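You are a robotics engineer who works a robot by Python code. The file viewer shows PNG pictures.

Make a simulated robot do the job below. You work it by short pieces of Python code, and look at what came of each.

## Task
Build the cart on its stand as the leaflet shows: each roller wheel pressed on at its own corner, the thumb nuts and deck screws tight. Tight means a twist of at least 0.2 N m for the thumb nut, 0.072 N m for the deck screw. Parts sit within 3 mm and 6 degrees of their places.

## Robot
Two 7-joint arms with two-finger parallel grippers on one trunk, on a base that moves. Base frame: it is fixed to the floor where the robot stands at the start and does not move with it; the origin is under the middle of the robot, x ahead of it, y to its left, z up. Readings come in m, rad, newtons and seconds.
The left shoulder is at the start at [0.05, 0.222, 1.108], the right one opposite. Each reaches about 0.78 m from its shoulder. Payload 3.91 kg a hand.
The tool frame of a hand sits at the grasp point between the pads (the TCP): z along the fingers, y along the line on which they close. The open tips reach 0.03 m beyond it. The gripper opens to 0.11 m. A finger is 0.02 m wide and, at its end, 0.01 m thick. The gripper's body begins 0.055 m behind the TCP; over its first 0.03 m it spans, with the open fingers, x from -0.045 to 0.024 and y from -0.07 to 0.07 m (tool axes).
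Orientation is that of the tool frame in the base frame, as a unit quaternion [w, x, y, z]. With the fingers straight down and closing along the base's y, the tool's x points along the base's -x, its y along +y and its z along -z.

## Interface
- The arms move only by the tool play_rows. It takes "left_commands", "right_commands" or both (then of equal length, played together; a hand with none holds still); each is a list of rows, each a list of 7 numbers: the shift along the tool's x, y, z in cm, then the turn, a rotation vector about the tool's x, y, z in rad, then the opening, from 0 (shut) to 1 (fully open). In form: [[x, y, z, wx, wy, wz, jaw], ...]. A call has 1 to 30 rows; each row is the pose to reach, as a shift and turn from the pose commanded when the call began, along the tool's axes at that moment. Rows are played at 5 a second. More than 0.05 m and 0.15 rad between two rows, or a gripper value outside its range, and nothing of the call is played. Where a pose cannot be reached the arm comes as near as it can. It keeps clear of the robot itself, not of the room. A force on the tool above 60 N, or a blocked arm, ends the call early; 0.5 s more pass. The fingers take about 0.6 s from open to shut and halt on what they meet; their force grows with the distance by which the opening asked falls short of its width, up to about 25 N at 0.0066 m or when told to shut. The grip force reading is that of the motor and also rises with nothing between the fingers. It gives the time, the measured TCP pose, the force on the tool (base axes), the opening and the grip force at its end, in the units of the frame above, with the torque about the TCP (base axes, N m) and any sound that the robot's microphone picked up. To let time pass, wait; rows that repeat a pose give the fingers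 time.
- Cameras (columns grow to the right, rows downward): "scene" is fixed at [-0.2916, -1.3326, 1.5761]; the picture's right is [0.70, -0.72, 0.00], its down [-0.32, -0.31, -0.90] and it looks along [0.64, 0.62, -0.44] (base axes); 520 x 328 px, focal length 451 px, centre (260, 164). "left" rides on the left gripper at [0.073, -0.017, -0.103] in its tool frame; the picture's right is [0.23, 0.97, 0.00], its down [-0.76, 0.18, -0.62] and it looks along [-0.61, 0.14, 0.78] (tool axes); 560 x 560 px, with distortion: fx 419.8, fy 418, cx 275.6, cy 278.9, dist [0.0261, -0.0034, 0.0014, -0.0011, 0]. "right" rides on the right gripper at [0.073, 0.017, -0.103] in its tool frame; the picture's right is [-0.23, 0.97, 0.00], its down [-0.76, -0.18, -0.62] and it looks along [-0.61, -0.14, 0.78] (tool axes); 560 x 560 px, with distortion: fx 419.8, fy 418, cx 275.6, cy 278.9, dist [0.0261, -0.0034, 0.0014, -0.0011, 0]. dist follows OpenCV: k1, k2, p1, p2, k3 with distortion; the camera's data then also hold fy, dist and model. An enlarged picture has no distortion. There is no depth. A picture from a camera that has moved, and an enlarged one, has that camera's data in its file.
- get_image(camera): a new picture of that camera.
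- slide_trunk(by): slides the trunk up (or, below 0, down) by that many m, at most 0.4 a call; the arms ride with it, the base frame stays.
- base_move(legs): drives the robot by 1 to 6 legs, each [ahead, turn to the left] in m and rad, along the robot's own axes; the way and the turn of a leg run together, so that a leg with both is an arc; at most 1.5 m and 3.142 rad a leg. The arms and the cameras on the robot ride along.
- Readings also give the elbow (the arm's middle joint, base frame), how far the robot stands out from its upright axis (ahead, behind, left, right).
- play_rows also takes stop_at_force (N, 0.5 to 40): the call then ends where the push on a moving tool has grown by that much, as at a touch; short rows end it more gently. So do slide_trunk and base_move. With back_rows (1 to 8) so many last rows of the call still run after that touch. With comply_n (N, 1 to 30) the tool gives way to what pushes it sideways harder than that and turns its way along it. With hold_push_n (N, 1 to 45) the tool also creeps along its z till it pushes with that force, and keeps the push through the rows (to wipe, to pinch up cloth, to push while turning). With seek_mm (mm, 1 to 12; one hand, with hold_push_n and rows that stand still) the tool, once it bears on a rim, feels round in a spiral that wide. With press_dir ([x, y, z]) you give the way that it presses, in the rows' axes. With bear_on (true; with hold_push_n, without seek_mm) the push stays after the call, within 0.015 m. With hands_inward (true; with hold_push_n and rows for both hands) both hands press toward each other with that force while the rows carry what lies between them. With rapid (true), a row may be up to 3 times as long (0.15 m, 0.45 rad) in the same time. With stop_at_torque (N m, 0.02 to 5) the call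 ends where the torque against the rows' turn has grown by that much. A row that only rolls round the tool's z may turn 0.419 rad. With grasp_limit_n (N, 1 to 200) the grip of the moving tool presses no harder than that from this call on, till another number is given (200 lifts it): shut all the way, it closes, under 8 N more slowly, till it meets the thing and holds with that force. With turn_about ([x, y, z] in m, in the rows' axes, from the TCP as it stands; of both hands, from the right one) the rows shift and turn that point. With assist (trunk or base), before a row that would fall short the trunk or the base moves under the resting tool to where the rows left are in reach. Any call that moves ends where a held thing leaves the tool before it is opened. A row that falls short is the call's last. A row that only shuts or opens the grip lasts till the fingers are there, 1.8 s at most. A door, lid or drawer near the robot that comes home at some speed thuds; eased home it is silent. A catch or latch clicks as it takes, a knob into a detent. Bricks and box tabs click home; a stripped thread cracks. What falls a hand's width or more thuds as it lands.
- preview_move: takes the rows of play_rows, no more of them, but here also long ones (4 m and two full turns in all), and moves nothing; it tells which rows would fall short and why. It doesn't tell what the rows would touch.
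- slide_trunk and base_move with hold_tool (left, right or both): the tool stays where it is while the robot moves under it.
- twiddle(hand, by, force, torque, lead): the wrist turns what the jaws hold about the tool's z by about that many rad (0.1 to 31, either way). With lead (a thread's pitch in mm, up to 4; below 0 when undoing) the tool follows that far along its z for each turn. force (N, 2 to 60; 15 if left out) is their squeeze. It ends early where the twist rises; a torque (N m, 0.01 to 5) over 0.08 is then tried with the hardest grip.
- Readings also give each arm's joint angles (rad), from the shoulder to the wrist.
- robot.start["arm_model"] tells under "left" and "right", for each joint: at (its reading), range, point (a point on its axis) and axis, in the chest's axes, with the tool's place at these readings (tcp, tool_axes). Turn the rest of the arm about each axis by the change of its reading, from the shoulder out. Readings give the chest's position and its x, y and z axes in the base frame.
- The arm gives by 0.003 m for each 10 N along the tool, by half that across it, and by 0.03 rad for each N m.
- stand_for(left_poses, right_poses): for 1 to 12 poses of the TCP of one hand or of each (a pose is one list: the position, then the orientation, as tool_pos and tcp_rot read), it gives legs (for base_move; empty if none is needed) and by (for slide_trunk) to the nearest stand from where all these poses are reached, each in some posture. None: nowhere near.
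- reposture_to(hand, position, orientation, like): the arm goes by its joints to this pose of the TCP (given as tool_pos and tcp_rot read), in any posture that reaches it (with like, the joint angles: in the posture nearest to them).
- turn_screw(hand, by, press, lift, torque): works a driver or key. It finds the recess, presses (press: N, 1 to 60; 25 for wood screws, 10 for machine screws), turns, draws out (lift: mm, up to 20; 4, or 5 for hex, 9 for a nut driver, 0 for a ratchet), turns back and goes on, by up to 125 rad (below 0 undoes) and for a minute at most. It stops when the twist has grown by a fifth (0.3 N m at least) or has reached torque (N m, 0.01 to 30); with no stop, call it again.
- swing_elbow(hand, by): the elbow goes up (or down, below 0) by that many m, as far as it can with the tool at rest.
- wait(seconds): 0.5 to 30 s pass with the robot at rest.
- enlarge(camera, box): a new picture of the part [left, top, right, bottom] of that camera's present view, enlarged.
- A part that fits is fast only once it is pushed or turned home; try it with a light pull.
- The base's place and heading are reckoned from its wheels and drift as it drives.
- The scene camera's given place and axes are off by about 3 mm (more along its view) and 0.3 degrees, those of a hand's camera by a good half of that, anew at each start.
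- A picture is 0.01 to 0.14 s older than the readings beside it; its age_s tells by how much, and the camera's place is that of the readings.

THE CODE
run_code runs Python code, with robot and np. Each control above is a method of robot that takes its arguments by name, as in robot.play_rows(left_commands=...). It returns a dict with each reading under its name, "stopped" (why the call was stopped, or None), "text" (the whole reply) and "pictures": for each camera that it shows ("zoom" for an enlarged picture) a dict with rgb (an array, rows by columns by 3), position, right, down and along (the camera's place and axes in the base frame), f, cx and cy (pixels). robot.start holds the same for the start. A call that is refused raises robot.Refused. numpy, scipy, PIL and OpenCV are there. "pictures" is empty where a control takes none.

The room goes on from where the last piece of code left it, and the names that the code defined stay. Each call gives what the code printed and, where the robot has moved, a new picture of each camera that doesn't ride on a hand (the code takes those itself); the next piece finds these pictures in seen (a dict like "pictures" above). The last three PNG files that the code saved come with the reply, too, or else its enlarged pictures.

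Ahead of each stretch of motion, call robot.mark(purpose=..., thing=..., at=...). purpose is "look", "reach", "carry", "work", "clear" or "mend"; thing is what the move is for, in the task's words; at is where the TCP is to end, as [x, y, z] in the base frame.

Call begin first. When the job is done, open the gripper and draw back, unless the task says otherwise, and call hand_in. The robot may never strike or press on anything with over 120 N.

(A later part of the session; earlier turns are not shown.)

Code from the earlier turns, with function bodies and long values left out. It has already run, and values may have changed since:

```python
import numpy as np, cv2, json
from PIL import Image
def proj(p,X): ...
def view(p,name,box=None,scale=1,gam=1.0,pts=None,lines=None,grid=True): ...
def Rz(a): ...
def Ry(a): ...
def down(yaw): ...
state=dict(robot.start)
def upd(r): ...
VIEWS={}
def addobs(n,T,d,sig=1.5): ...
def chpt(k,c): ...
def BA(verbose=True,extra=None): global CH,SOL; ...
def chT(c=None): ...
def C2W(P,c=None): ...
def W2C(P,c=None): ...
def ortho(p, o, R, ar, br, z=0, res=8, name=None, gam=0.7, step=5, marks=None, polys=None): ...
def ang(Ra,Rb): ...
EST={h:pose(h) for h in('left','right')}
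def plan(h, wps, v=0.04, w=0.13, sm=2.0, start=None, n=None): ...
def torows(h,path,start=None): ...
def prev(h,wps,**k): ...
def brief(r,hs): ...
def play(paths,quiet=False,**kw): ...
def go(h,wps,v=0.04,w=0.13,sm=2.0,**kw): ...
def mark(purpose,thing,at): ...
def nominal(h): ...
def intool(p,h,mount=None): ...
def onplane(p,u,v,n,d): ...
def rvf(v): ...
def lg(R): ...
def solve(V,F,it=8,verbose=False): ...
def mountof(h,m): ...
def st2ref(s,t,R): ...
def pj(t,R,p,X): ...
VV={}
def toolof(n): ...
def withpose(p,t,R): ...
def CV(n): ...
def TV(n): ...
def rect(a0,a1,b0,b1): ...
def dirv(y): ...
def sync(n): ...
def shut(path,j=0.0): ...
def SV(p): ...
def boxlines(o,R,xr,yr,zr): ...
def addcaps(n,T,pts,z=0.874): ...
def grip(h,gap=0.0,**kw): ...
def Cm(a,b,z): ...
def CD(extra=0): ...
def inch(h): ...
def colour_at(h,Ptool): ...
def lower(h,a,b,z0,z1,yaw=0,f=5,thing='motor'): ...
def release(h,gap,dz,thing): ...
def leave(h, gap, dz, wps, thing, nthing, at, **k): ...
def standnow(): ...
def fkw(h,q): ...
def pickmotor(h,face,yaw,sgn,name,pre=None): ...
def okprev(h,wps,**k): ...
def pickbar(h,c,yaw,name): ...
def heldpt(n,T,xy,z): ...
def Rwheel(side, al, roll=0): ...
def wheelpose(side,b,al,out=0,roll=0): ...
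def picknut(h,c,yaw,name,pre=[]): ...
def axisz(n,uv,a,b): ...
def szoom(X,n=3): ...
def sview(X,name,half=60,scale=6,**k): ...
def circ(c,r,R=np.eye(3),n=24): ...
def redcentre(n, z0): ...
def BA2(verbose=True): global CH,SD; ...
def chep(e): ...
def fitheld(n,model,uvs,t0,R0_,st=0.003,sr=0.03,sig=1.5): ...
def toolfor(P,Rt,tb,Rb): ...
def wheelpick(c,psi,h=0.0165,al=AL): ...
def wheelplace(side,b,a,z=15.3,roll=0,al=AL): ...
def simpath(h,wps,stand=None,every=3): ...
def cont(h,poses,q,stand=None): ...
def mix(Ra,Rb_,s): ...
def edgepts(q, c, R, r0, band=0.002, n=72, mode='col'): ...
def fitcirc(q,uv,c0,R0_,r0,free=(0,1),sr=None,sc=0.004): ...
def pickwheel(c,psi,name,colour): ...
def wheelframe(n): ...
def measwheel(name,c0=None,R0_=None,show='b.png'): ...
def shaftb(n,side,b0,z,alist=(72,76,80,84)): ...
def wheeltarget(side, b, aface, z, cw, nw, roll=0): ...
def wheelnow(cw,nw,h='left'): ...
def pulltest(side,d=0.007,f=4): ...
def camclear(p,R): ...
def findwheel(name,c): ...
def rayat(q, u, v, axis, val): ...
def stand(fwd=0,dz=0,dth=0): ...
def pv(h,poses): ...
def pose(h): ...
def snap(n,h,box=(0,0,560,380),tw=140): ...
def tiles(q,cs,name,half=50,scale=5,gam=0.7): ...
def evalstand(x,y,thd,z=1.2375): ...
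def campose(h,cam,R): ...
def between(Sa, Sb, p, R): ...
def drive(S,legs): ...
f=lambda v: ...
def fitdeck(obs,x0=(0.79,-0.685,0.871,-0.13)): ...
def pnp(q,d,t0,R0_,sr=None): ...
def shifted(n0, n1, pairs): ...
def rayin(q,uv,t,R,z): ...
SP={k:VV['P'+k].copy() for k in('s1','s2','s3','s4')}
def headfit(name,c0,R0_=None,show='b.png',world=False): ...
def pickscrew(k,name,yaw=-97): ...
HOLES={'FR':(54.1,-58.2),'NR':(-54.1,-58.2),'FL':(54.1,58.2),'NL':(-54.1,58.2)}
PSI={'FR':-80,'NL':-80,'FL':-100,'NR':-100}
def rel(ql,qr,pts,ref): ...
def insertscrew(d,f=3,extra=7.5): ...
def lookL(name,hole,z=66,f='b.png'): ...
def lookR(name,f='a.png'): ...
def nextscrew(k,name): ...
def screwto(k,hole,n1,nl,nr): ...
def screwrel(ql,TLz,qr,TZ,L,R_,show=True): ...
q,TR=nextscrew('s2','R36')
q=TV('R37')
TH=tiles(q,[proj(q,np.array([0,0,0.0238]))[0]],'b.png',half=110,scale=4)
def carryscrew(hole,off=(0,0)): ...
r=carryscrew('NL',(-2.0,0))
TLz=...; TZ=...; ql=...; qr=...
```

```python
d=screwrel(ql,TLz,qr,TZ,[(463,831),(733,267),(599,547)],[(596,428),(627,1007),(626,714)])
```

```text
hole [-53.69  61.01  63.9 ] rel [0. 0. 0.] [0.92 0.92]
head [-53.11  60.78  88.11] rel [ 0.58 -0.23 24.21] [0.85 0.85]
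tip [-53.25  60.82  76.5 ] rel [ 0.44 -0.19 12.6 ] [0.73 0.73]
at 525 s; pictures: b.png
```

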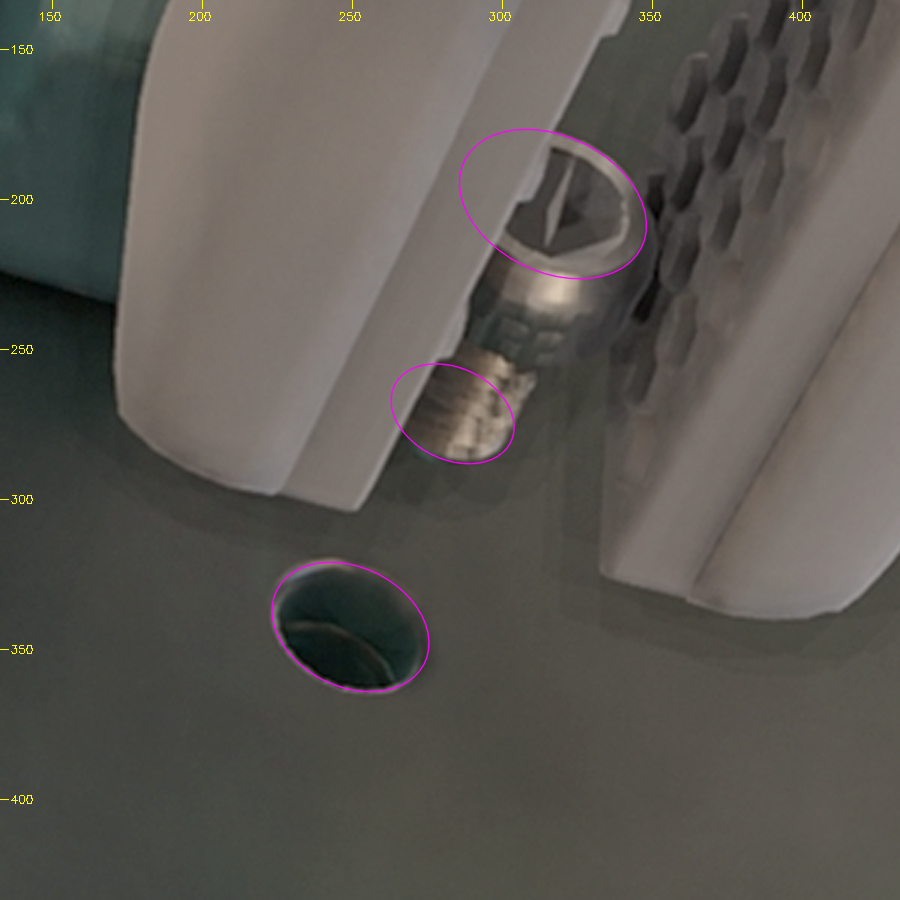

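```python
r=insertscrew([0.48,-0.2,12.6])
ql,TLz=lookL('L77','NL'); qr,TZ=lookR('R39')
```

```text
right err mm [-0.3  1.5  2.2] mrad [0.  0.  0.2]
STOPPED stopped in row 9 (right hand): the force on the tool changed by as much as was asked; the commanded pose now lies on the row's line, as far along as the tool got
t=527.3 right pos [0.4832, -0.2059, 0.9696] gap 0.0081 grip 25.2 F [-0.5, -0.4, -0.3] T [-0.02, -0.01, 0.01] q [1.25, 0.04, -1.57, 1.86, -1.89, 1.65, 0.41]
  >> right joints allow a turn about the tool's z of: [2.793, -3.491] | stopped in row 9 (right hand): the force on the tool changed by as much as was asked; the commanded pose now lies on the row's line, as far along as the tool got
went down 18.2
L77 mount [  72.3  -18.6 -104.2] [1.  3.3 1.7]
R39 mount [  72.7   18.2 -104.4] [ 1.2 -0.1 -0.1]
at 527 s; pictures: scene, b.png, a.png
```

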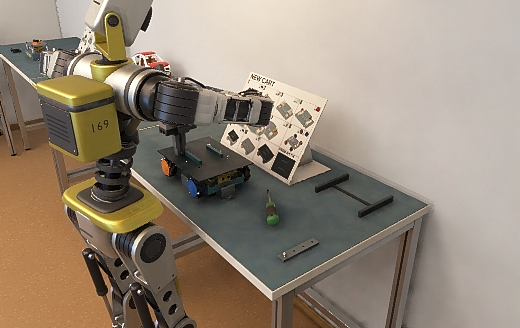

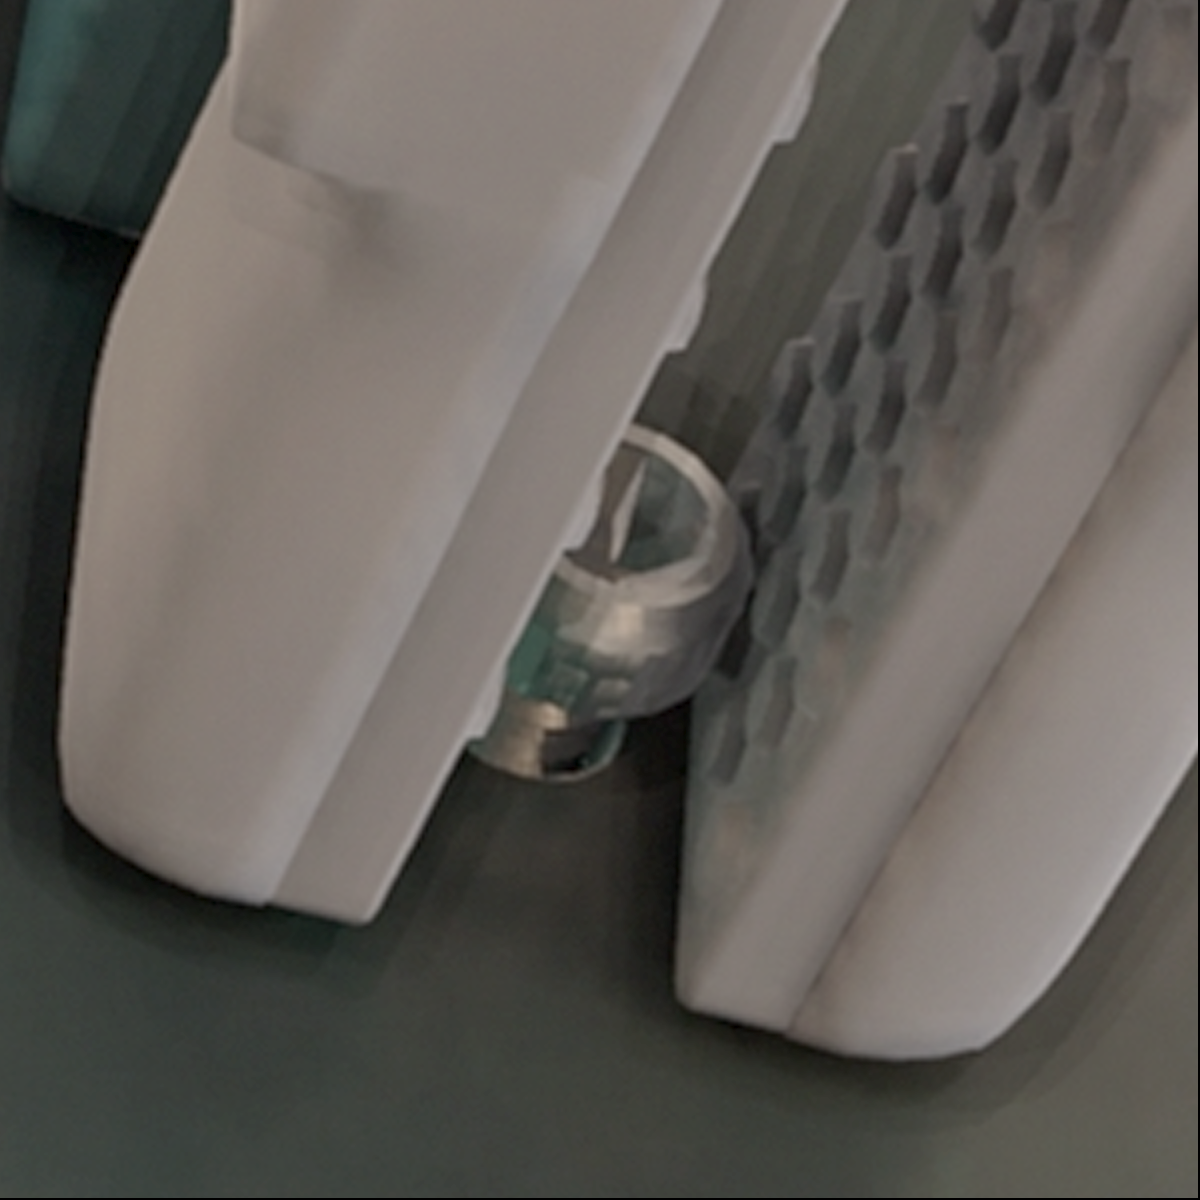

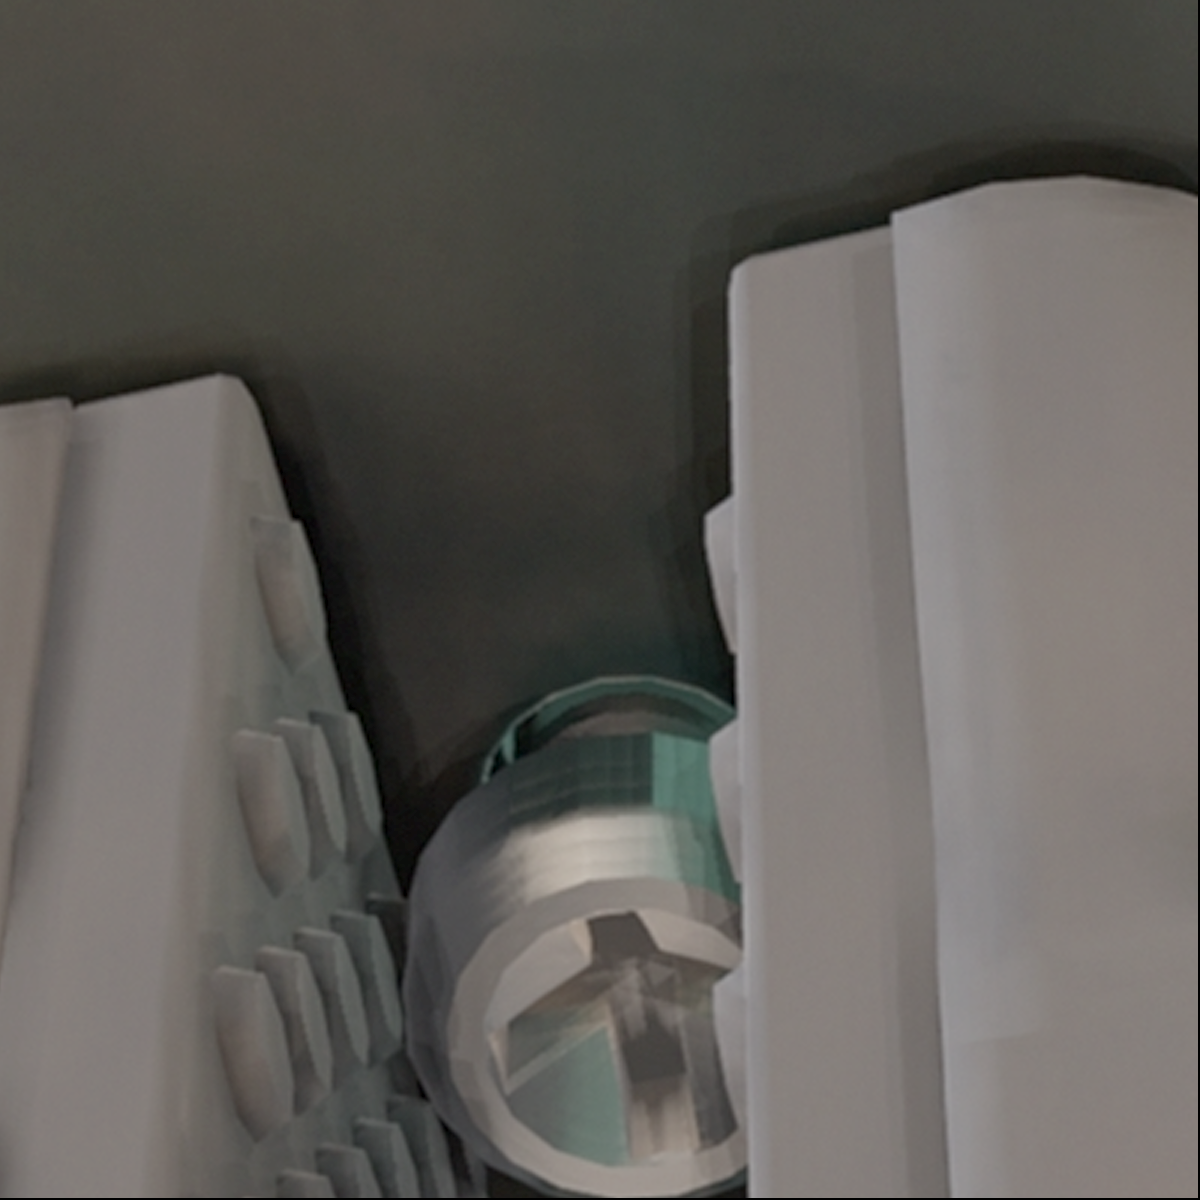

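```python
def nextscrew(k,name):
    Rs=down(np.radians(-97)); ps=SP[k]+[0,0,0.0238]; p0,R0=EST['right']
    wps=[(Cm(15,-170,125),Rs,0.02),(Cm(20,-300,105),Rs,0.02),(ps+[0.015,0.025,0.06],Rs,0.02),(ps+[0,0,0.02],Rs,0.020,0.02)]
    if not okprev('right',[(p0+[0,0,0.03],None,None,0.02)]+wps): return
    pre=release('right',0.015,0.03,'deck screw'); play({'right':pre},quiet=True); mark('reach','deck screw',ps)
    go('right',[(p0+[0,0,0.012],None,None,0.008),(p0+[0,0,0.033],None,None,0.025)]+wps)
    p=snap(name,'right'); q=CV(name)
    return q,tiles(q,[proj(q,SP[j])[0] for j in('s1','s2','s3') if j<=k],'a.png',half=70,scale=3)
res=nextscrew('s1','R40')
if res: q,TR=res; ql,TLz=lookL('L78','NL')
```

```text
20 rows: every row is in reach
right err mm [ 0.3 -0.6  0.8] mrad [1.6 4.2 0.5]
t=532.4 right pos [0.4076, -0.7322, 0.91] gap 0.0201 grip 0.0 F [-0.2, -1.1, -0.1] T [0.01, 0.03, -0.03] q [1.0, 2.0, -1.78, 2.24, -1.88, 0.86, -1.02]
  >> right joints allow a turn about the tool's z of: [4.189, -2.094]
R40 mount [  74.3   17.1 -104.2] [-1.3  2.2 -0.4]
L78 mount [  72.   -18.3 -104.4] [3.3 2.2 0.7]
at 532 s; pictures: scene, a.png, b.png
```

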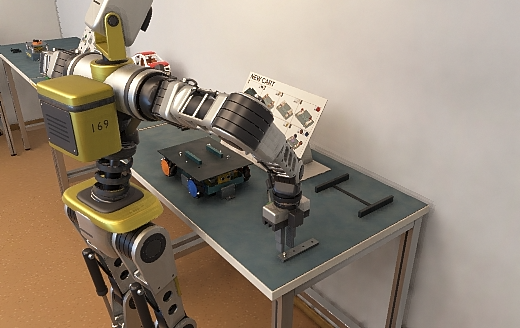

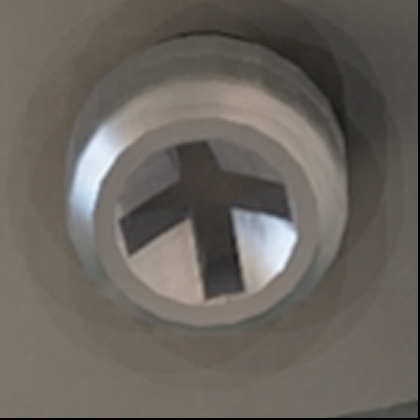

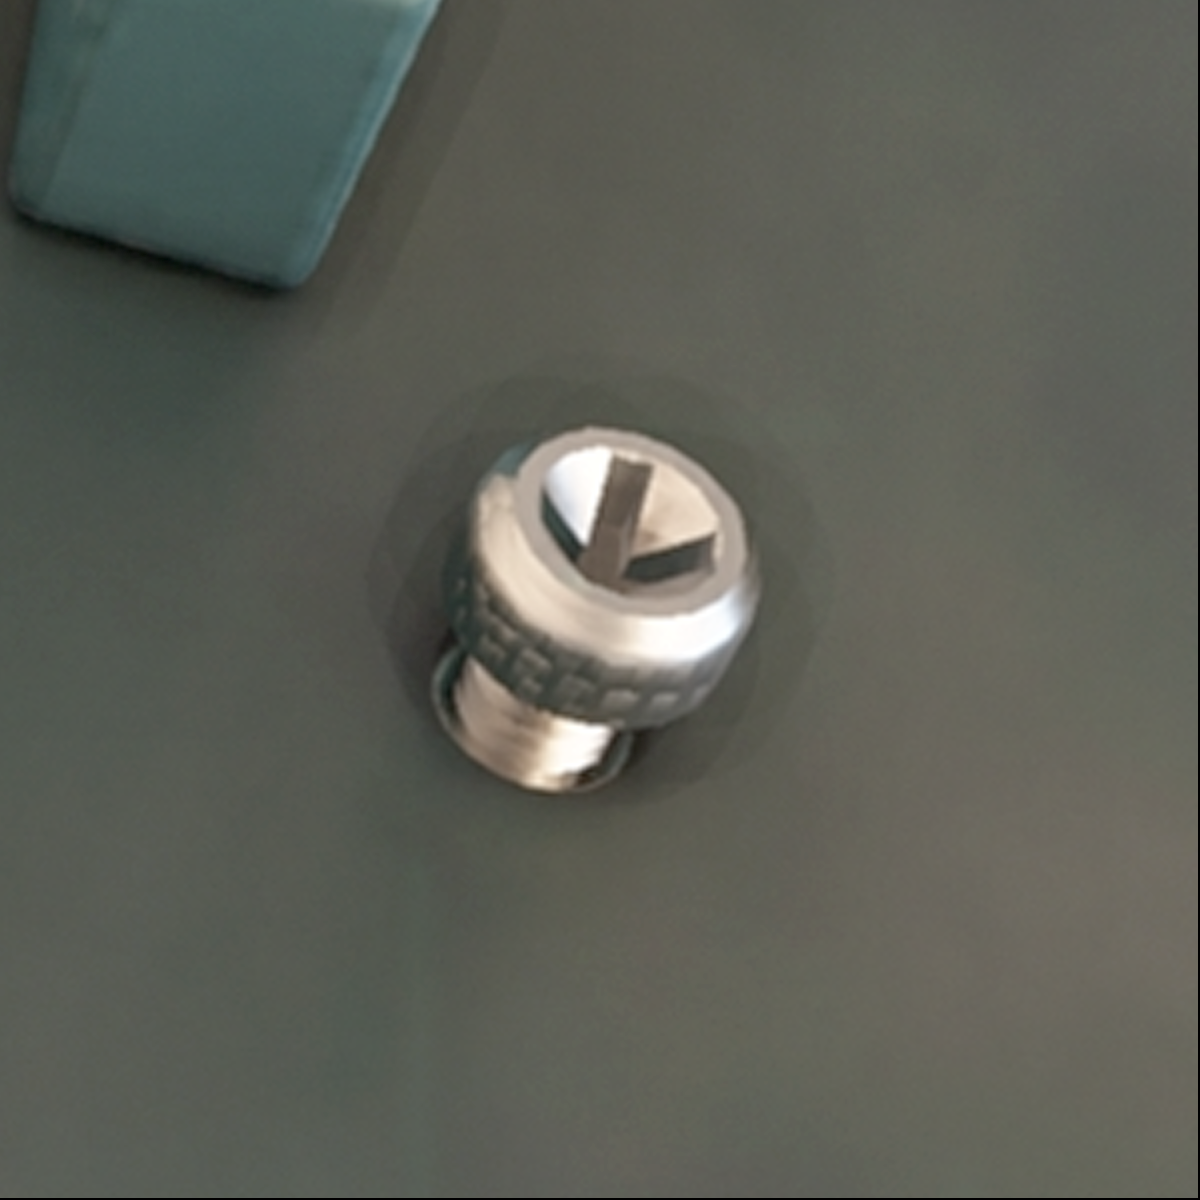

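```python
addobs('R40',TR,{'s1':(207,222)},sig=1); BA2(0); sync('R40'); SP['s1']=VV['Ps1']+[0,0,0.0007]
print(EST['right'][0]-SP['s1'])
res=pickscrew('s1','R41')
if res and 0.007<state['right_finger_gap']<0.0095:
    r=carryscrew('NR',(0,0))
    if r: ql,TLz,qr,TZ=lookL('L79','NR',72)+lookR('R42')
```

```text
[0.0008 0.0006 0.0448]
right err mm [ 0.6 -0.3 -0.2] mrad [-1.2  4.3  0.6]
t=533.9 right pos [0.4078, -0.732, 0.8892] gap 0.0201 grip 0.2 F [0.1, -0.2, 0.0] T [0.0, 0.03, -0.02] q [0.98, 1.94, -1.84, 2.2, -1.94, 0.8, -0.97]
  >> right joints allow a turn about the tool's z of: [4.363, -2.094]
right err mm [ 0.5 -0.6 -0.3] mrad [-1.6 -4.2  0.6]
t=534.5 right pos [0.4077, -0.7323, 0.8891] gap 0.0079 grip 25.4 F [-0.6, 1.0, 0.1] T [-0.01, -0.01, -0.01] q [0.98, 1.94, -1.84, 2.2, -1.95, 0.79, -0.97]
  >> right joints allow a turn about the tool's z of: [4.363, -2.094]
R41 mount [  72.2   15.5 -103.9] [1.4 2.  0.5]
19 rows: every row is in reach
right err mm [ 0.4 -0.5 -0.5] mrad [ 1.2 -1.6 -4.6]
t=538.6 right pos [0.4682, -0.3255, 0.987] gap 0.0079 grip 25.2 F [-1.1, -0.5, 0.2] T [0.01, 0.0, 0.02] q [1.25, 0.44, -1.54, 2.29, -1.87, 1.68, 0.6]
  >> right joints allow a turn about the tool's z of: [2.443, -3.665]
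L79 mount [  72.   -18.4 -104.4] [3.3 2.2 0.6]
R42 mount [  72.5   16.6 -103. ] [1.1 1.2 1.4]
at 539 s; pictures: scene, b.png, a.png
```

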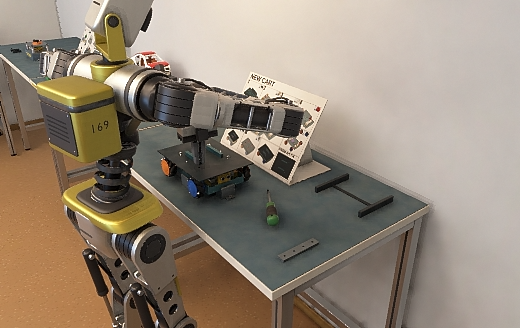

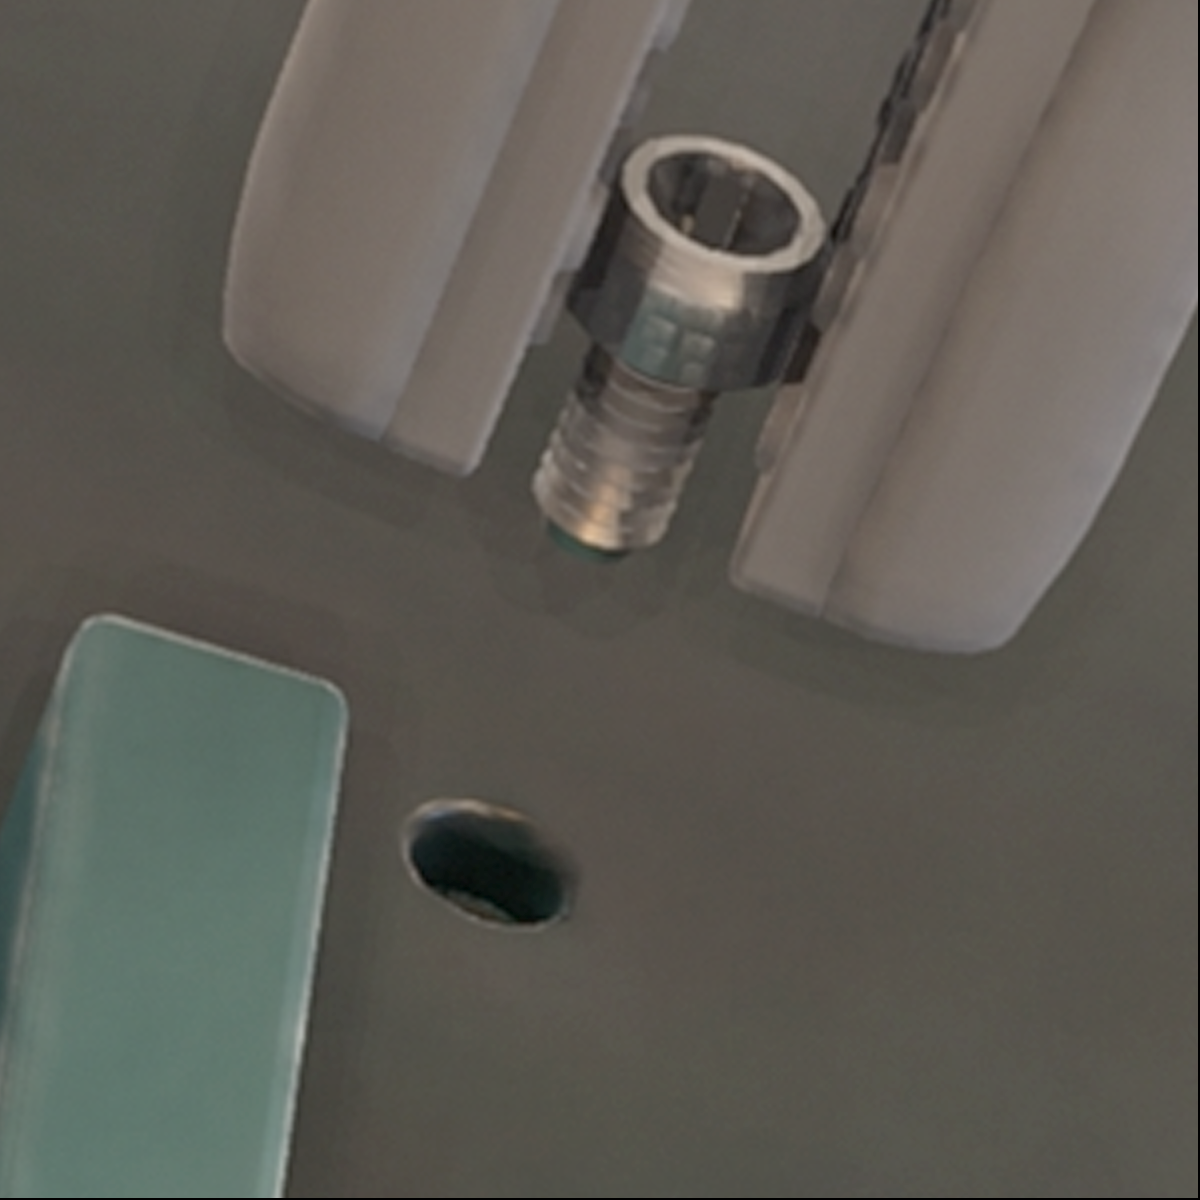

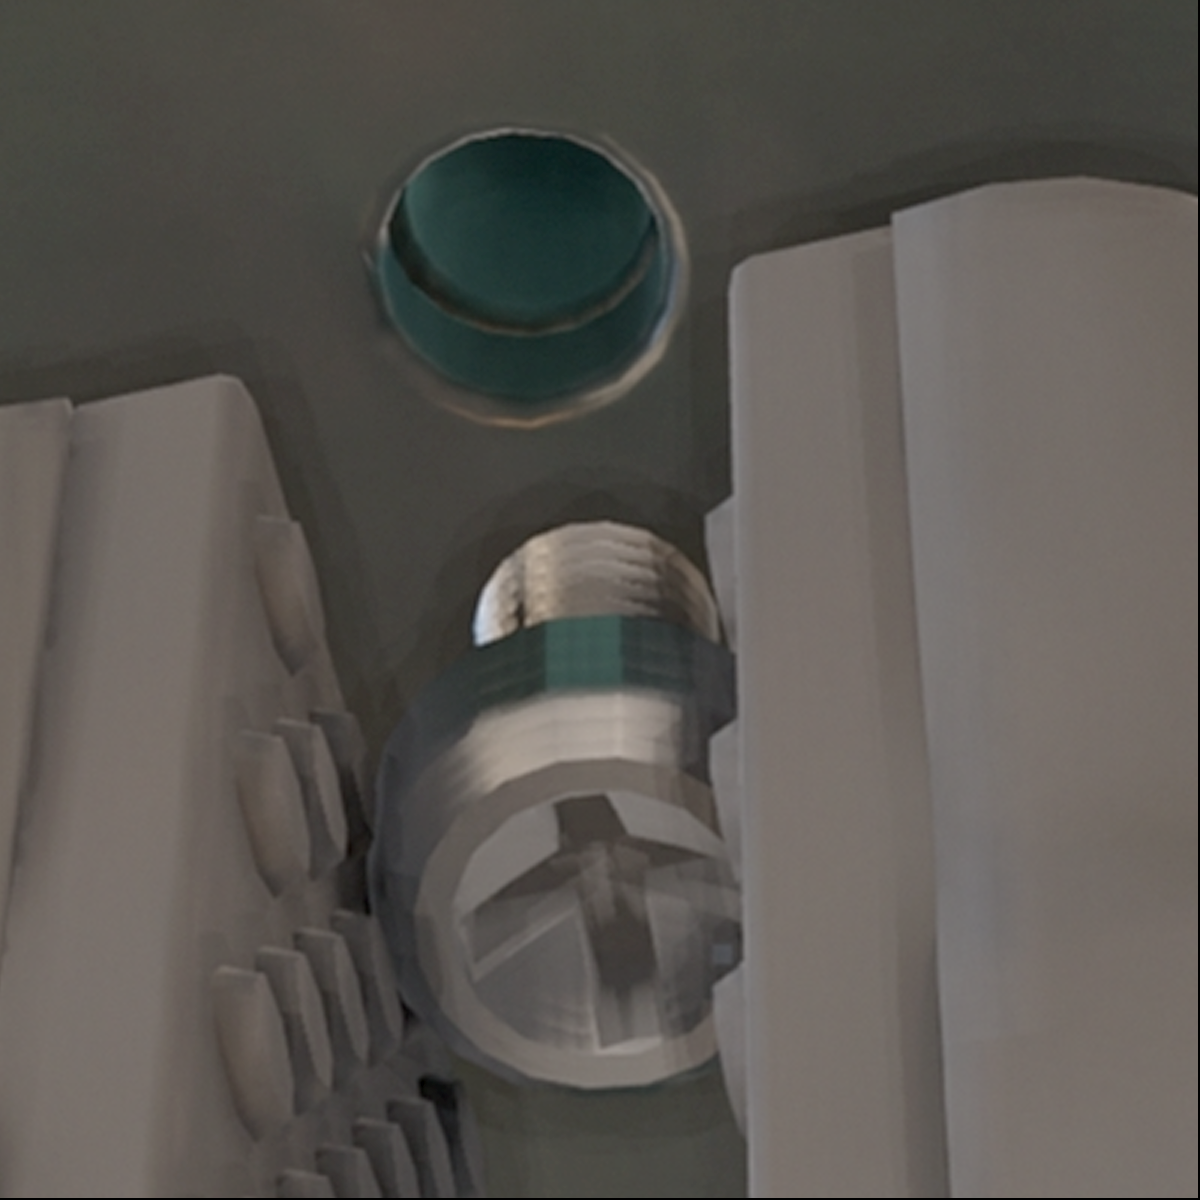

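```python
d=screwrel(ql,TLz,qr,TZ,[(489,862),(724,204),(601,503)],[(526,274),(601,923),(599,632)],show=False)
dh=d['head']-d['tip']
if 11.3<dh[2]<12.6 and np.hypot(dh[0],dh[1])<0.6 and np.hypot(*d['tip'][:2])<3.5:
    r=insertscrew(d['tip'])
    ql,TLz=lookL('L80','NR'); qr,TZ=lookR('R43')
```

```text
hole [-53.82 -55.28  62.9 ] rel [0. 0. 0.] [0.38 0.38]
head [-52.74 -57.17  88.02] rel [ 1.08 -1.9  25.12] [0.43 0.43]
tip [-52.85 -57.25  76.2 ] rel [ 0.97 -1.98 13.3 ] [0.41 0.41]
right err mm [ 0.8 -0.9  5.2] mrad [ 1.2 -1.6 -4.6]
STOPPED stopped in row 9 (right hand): the force on the tool changed by as much as was asked; the commanded pose now lies on the row's line, as far along as the tool got
t=540.9 right pos [0.4679, -0.3238, 0.9719] gap 0.0079 grip 25.1 F [-0.2, 0.4, 0.1] T [0.02, 0.05, 0.01] q [1.22, 0.44, -1.57, 2.27, -1.92, 1.66, 0.59]
  >> right joints allow a turn about the tool's z of: [2.443, -3.665] | stopped in row 9 (right hand): the force on the tool changed by as much as was asked; the commanded pose now lies on the row's line, as far along as the tool got
went down 15.1
L80 mount [  72.   -18.4 -104.4] [3.4 2.3 0.6]
R43 mount [  73.4   15.7 -102.2] [3.8 1.2 0.6]
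at 541 s; pictures: scene, b.png, a.png
```

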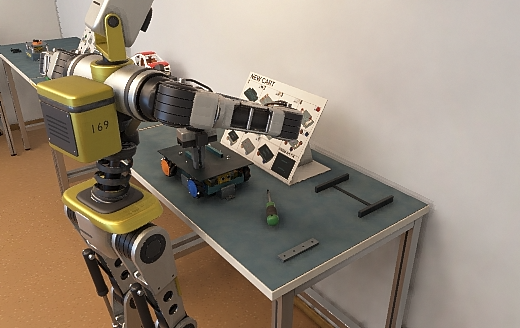

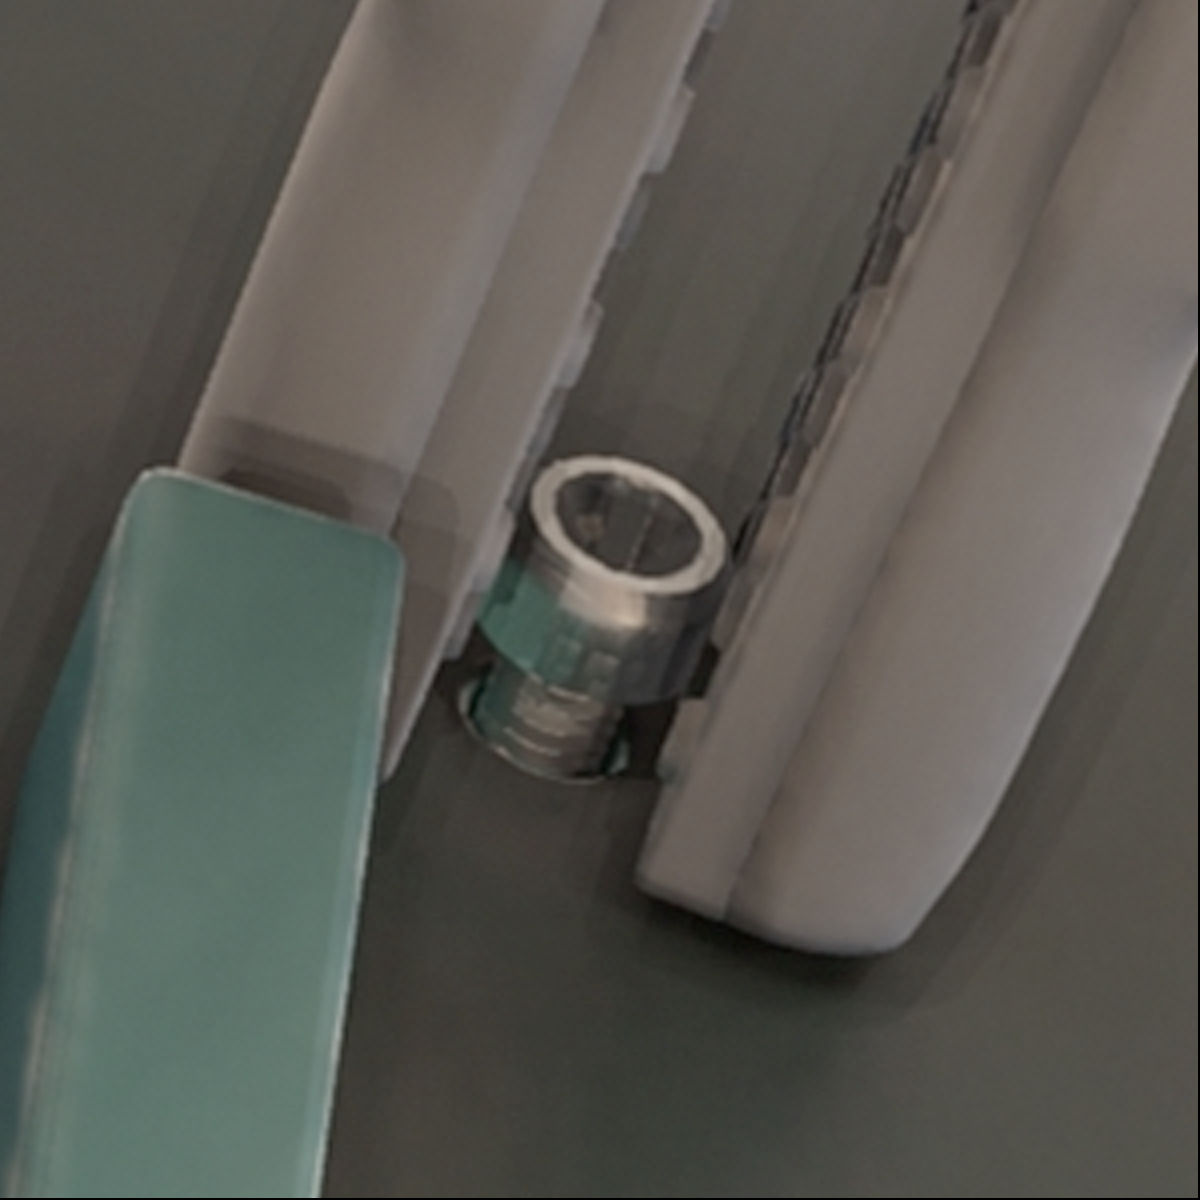

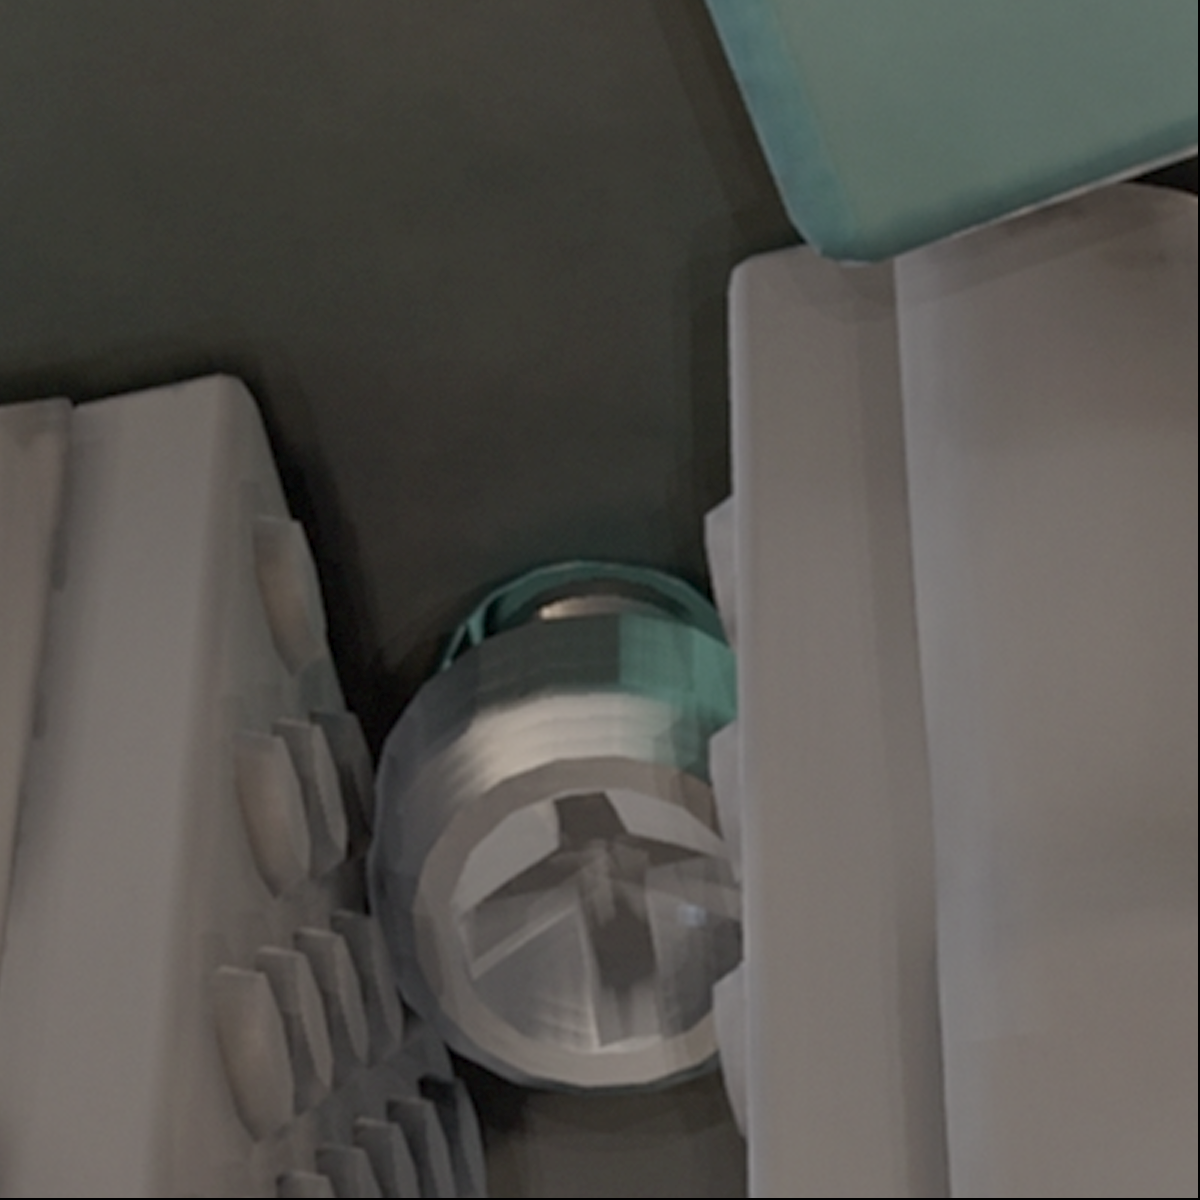

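```python
dt=VV['Pdtip']; dh=VV['Pdhole']; print(dt,dh,SD['Pdtip'],SD['Pdhole'])
good=[]
for n in VIEWS:
    q=CV(n); H,W_=q['rgb'].shape[:2]; ok=[]
    for X in (dt,(dt+dh)/2,dh+(dh-dt)*0.08):
        uv=proj(q,X)[0]; dd=(X-np.array(q['position']))@np.array(q['along'])
        ok.append(bool(dd>0 and 0<uv[0]<W_ and 0<uv[1]<H))
    if ok[1] and ok[2]: good.append(n); print(n,ok,np.round(q['position'],2))
az=np.arctan2(dt[1]-dh[1],dt[0]-dh[0]); print(np.degrees(az))
```

```text
[ 0.6245 -0.4678  0.8547] [ 0.4957 -0.6081  0.8808] [0.0003 0.0002 0.0003] [0.0004 0.0003 0.0006]
S0 [True, True, True] [-0.28 -1.33  1.57]
R1 [True, True, True] [ 0.35 -0.49  1.26]
L65 [True, True, True] [ 0.56 -0.01  1.16]
L66 [True, True, True] [ 0.56 -0.01  1.16]
L67 [True, True, True] [ 0.56 -0.01  1.16]
L68 [True, True, True] [ 0.56 -0.01  1.16]
L69 [True, True, True] [ 0.56 -0.01  1.16]
L70 [True, True, True] [ 0.56 -0.01  1.16]
47.43344875051573
at 541 s; pictures: none, as the robot has not moved
```

```python
def drframe(tip,az,tilt): return tip,Rz(az)@Ry(tilt)   # x along the driver toward the tip
o,Rdv=drframe(dt,az,np.radians(3.6))
ims=[]
for n in ('R1','L65','S0','R22'):
    raw,_=ortho(CV(n),o,Rdv,(-225,10),(-35,35),0,4,'t.png',step=5); ims.append(np.array(Image.open('t.png')))
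Image.fromarray(np.hstack(ims)).save('a.png')
```

```text
at 541 s; pictures: t.png, a.png
```

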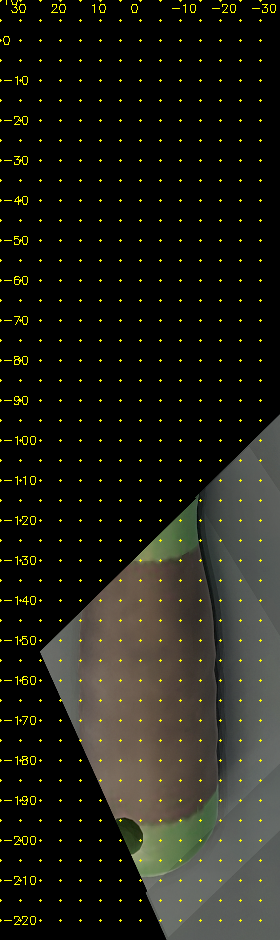

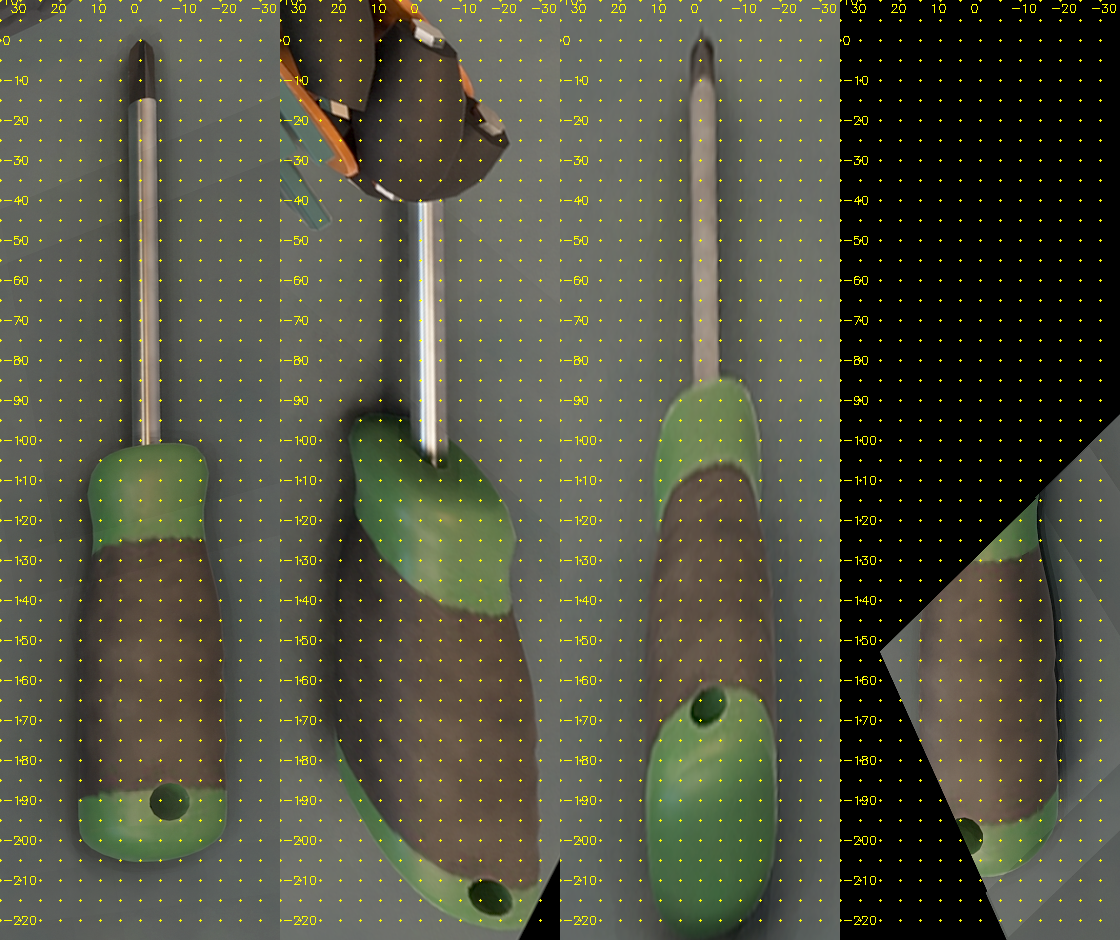

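```python
azd=np.radians(48.2); ud=np.array([np.cos(azd),np.sin(azd),0])
def drgrasp(tip,az,tilt,s=0.118,zt=0.019):
    # right tool pose: camera toward the tip, driver's axis at tool z=zt
    R=Rz(az)@Ry(tilt)@down(np.pi); return tip-R[:,0]*s-R[:,2]*zt,R
pg,Rg=drgrasp(dt,azd,np.radians(3.2)); print(pg,Rg[:,0]); p0,R0=EST['right']
wps=[(Cm(-20,-170,122),mix(R0,Rg,0.45),0.04),(pg+[-0.002,0.012,0.065],Rg,0.055),(pg+[0,0,0.04],Rg,0.055,0.02)]
if okprev('right',[(p0+[0,0,0.03],None,None,0.02)]+wps+[(pg,Rg)]):
    pre=release('right',0.015,0.03,'deck screw'); play({'right':pre},quiet=True); mark('reach','screwdriver',pg)
    go('right',[(p0+[0,0,0.012],None,None,0.008),(p0+[0,0,0.033],None,None,0.025)]+wps)
    p=snap('R44','right'); view(p,'a.png',gam=0.7,scale=0.5)
    p=snap('L81','left'); view(p,'b.png',[300,0,1700,1400],gam=0.7,scale=0.7)
```

```text
[ 0.5467 -0.5548  0.8803] [ 0.6655  0.7443 -0.0558]
13 rows: every row is in reach
right err mm [ 1.2 -0.6  0.4] mrad [-1.8 -4.1  8.6]
t=544.3 right pos [0.5479, -0.5545, 0.9207] gap 0.0547 grip 0.1 F [-0.3, 0.5, 0.2] T [-0.04, 0.01, 0.01] q [1.07, 1.23, -1.5, 2.16, -1.93, 1.4, 0.22]
  >> right joints allow a turn about the tool's z of: [2.793, -3.142]
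R44 mount [  72.9   16.  -104.3] [ 2.1 -1.   0.1]
L81 mount [  72.1  -18.3 -104.4] [3.3 2.1 0.6]
at 544 s; pictures: scene, a.png, b.png
```

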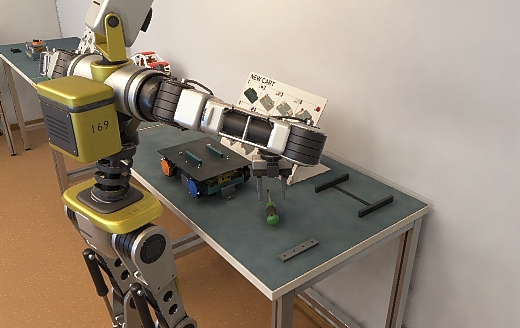

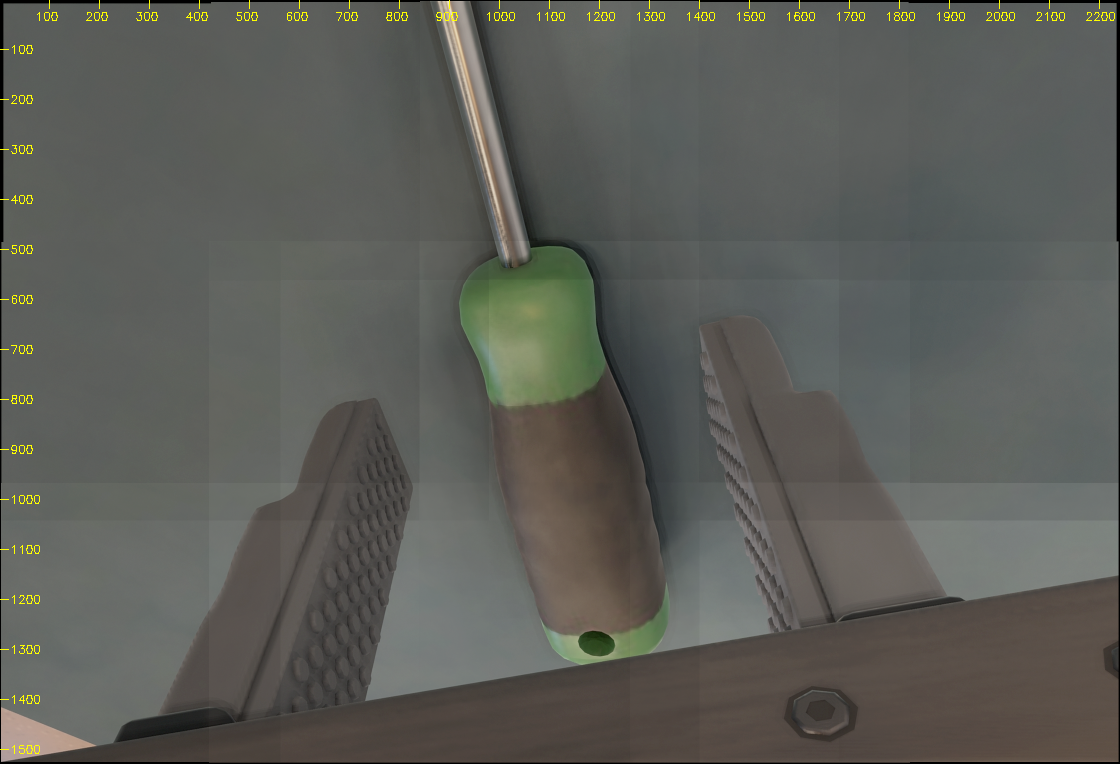

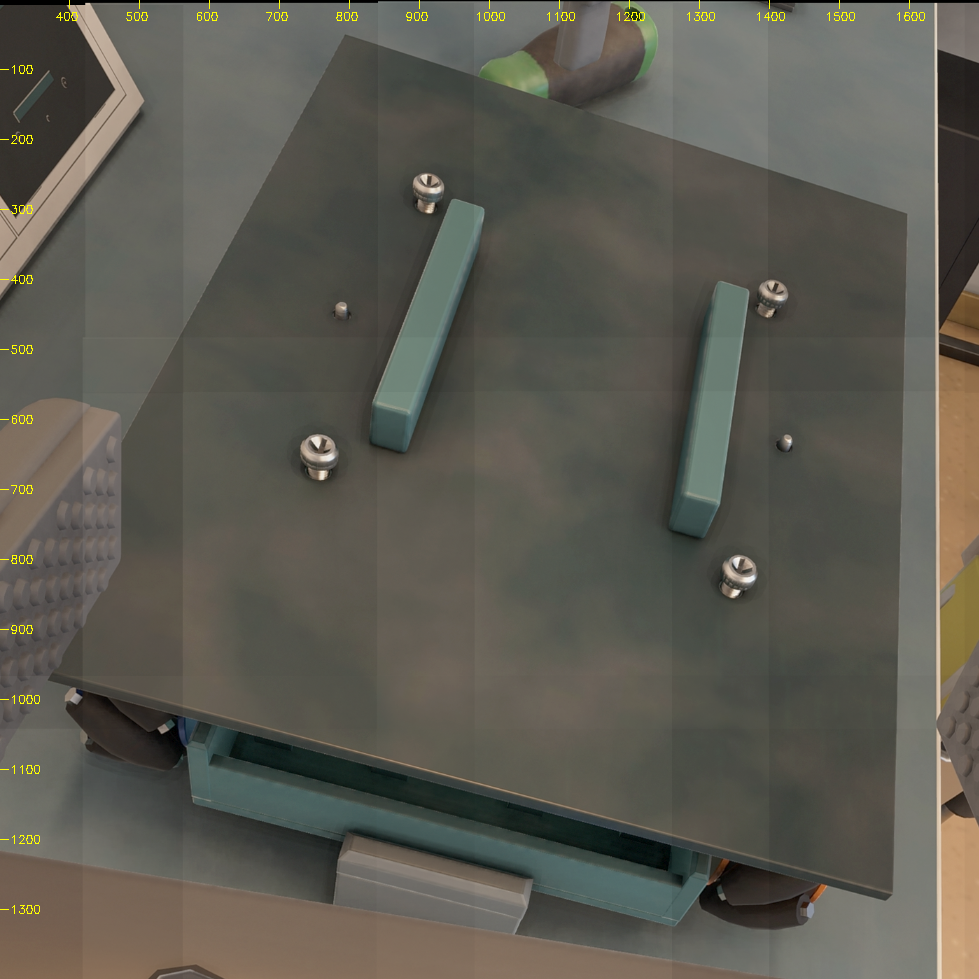

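```python
Xr=dt-np.array([ud[0],ud[1],-0.056])*0.1045
names=['R44','L65','L47','R1','L60']; TS={}; ims=[]
for n in names:
    q=CV(n); TS[n]=tiles(q,[proj(q,Xr)[0]],'t.png',half=50,scale=4); ims.append(np.array(Image.open('t.png')))
TS['h']=tiles(CV('R44'),[(1193,1288)],'t.png',half=50,scale=4); ims.append(np.array(Image.open('t.png')))
Image.fromarray(np.vstack([np.hstack(ims[:3]),np.hstack(ims[3:])])).save('a.png')
```

```text
at 544 s; pictures: t.png, a.png
```

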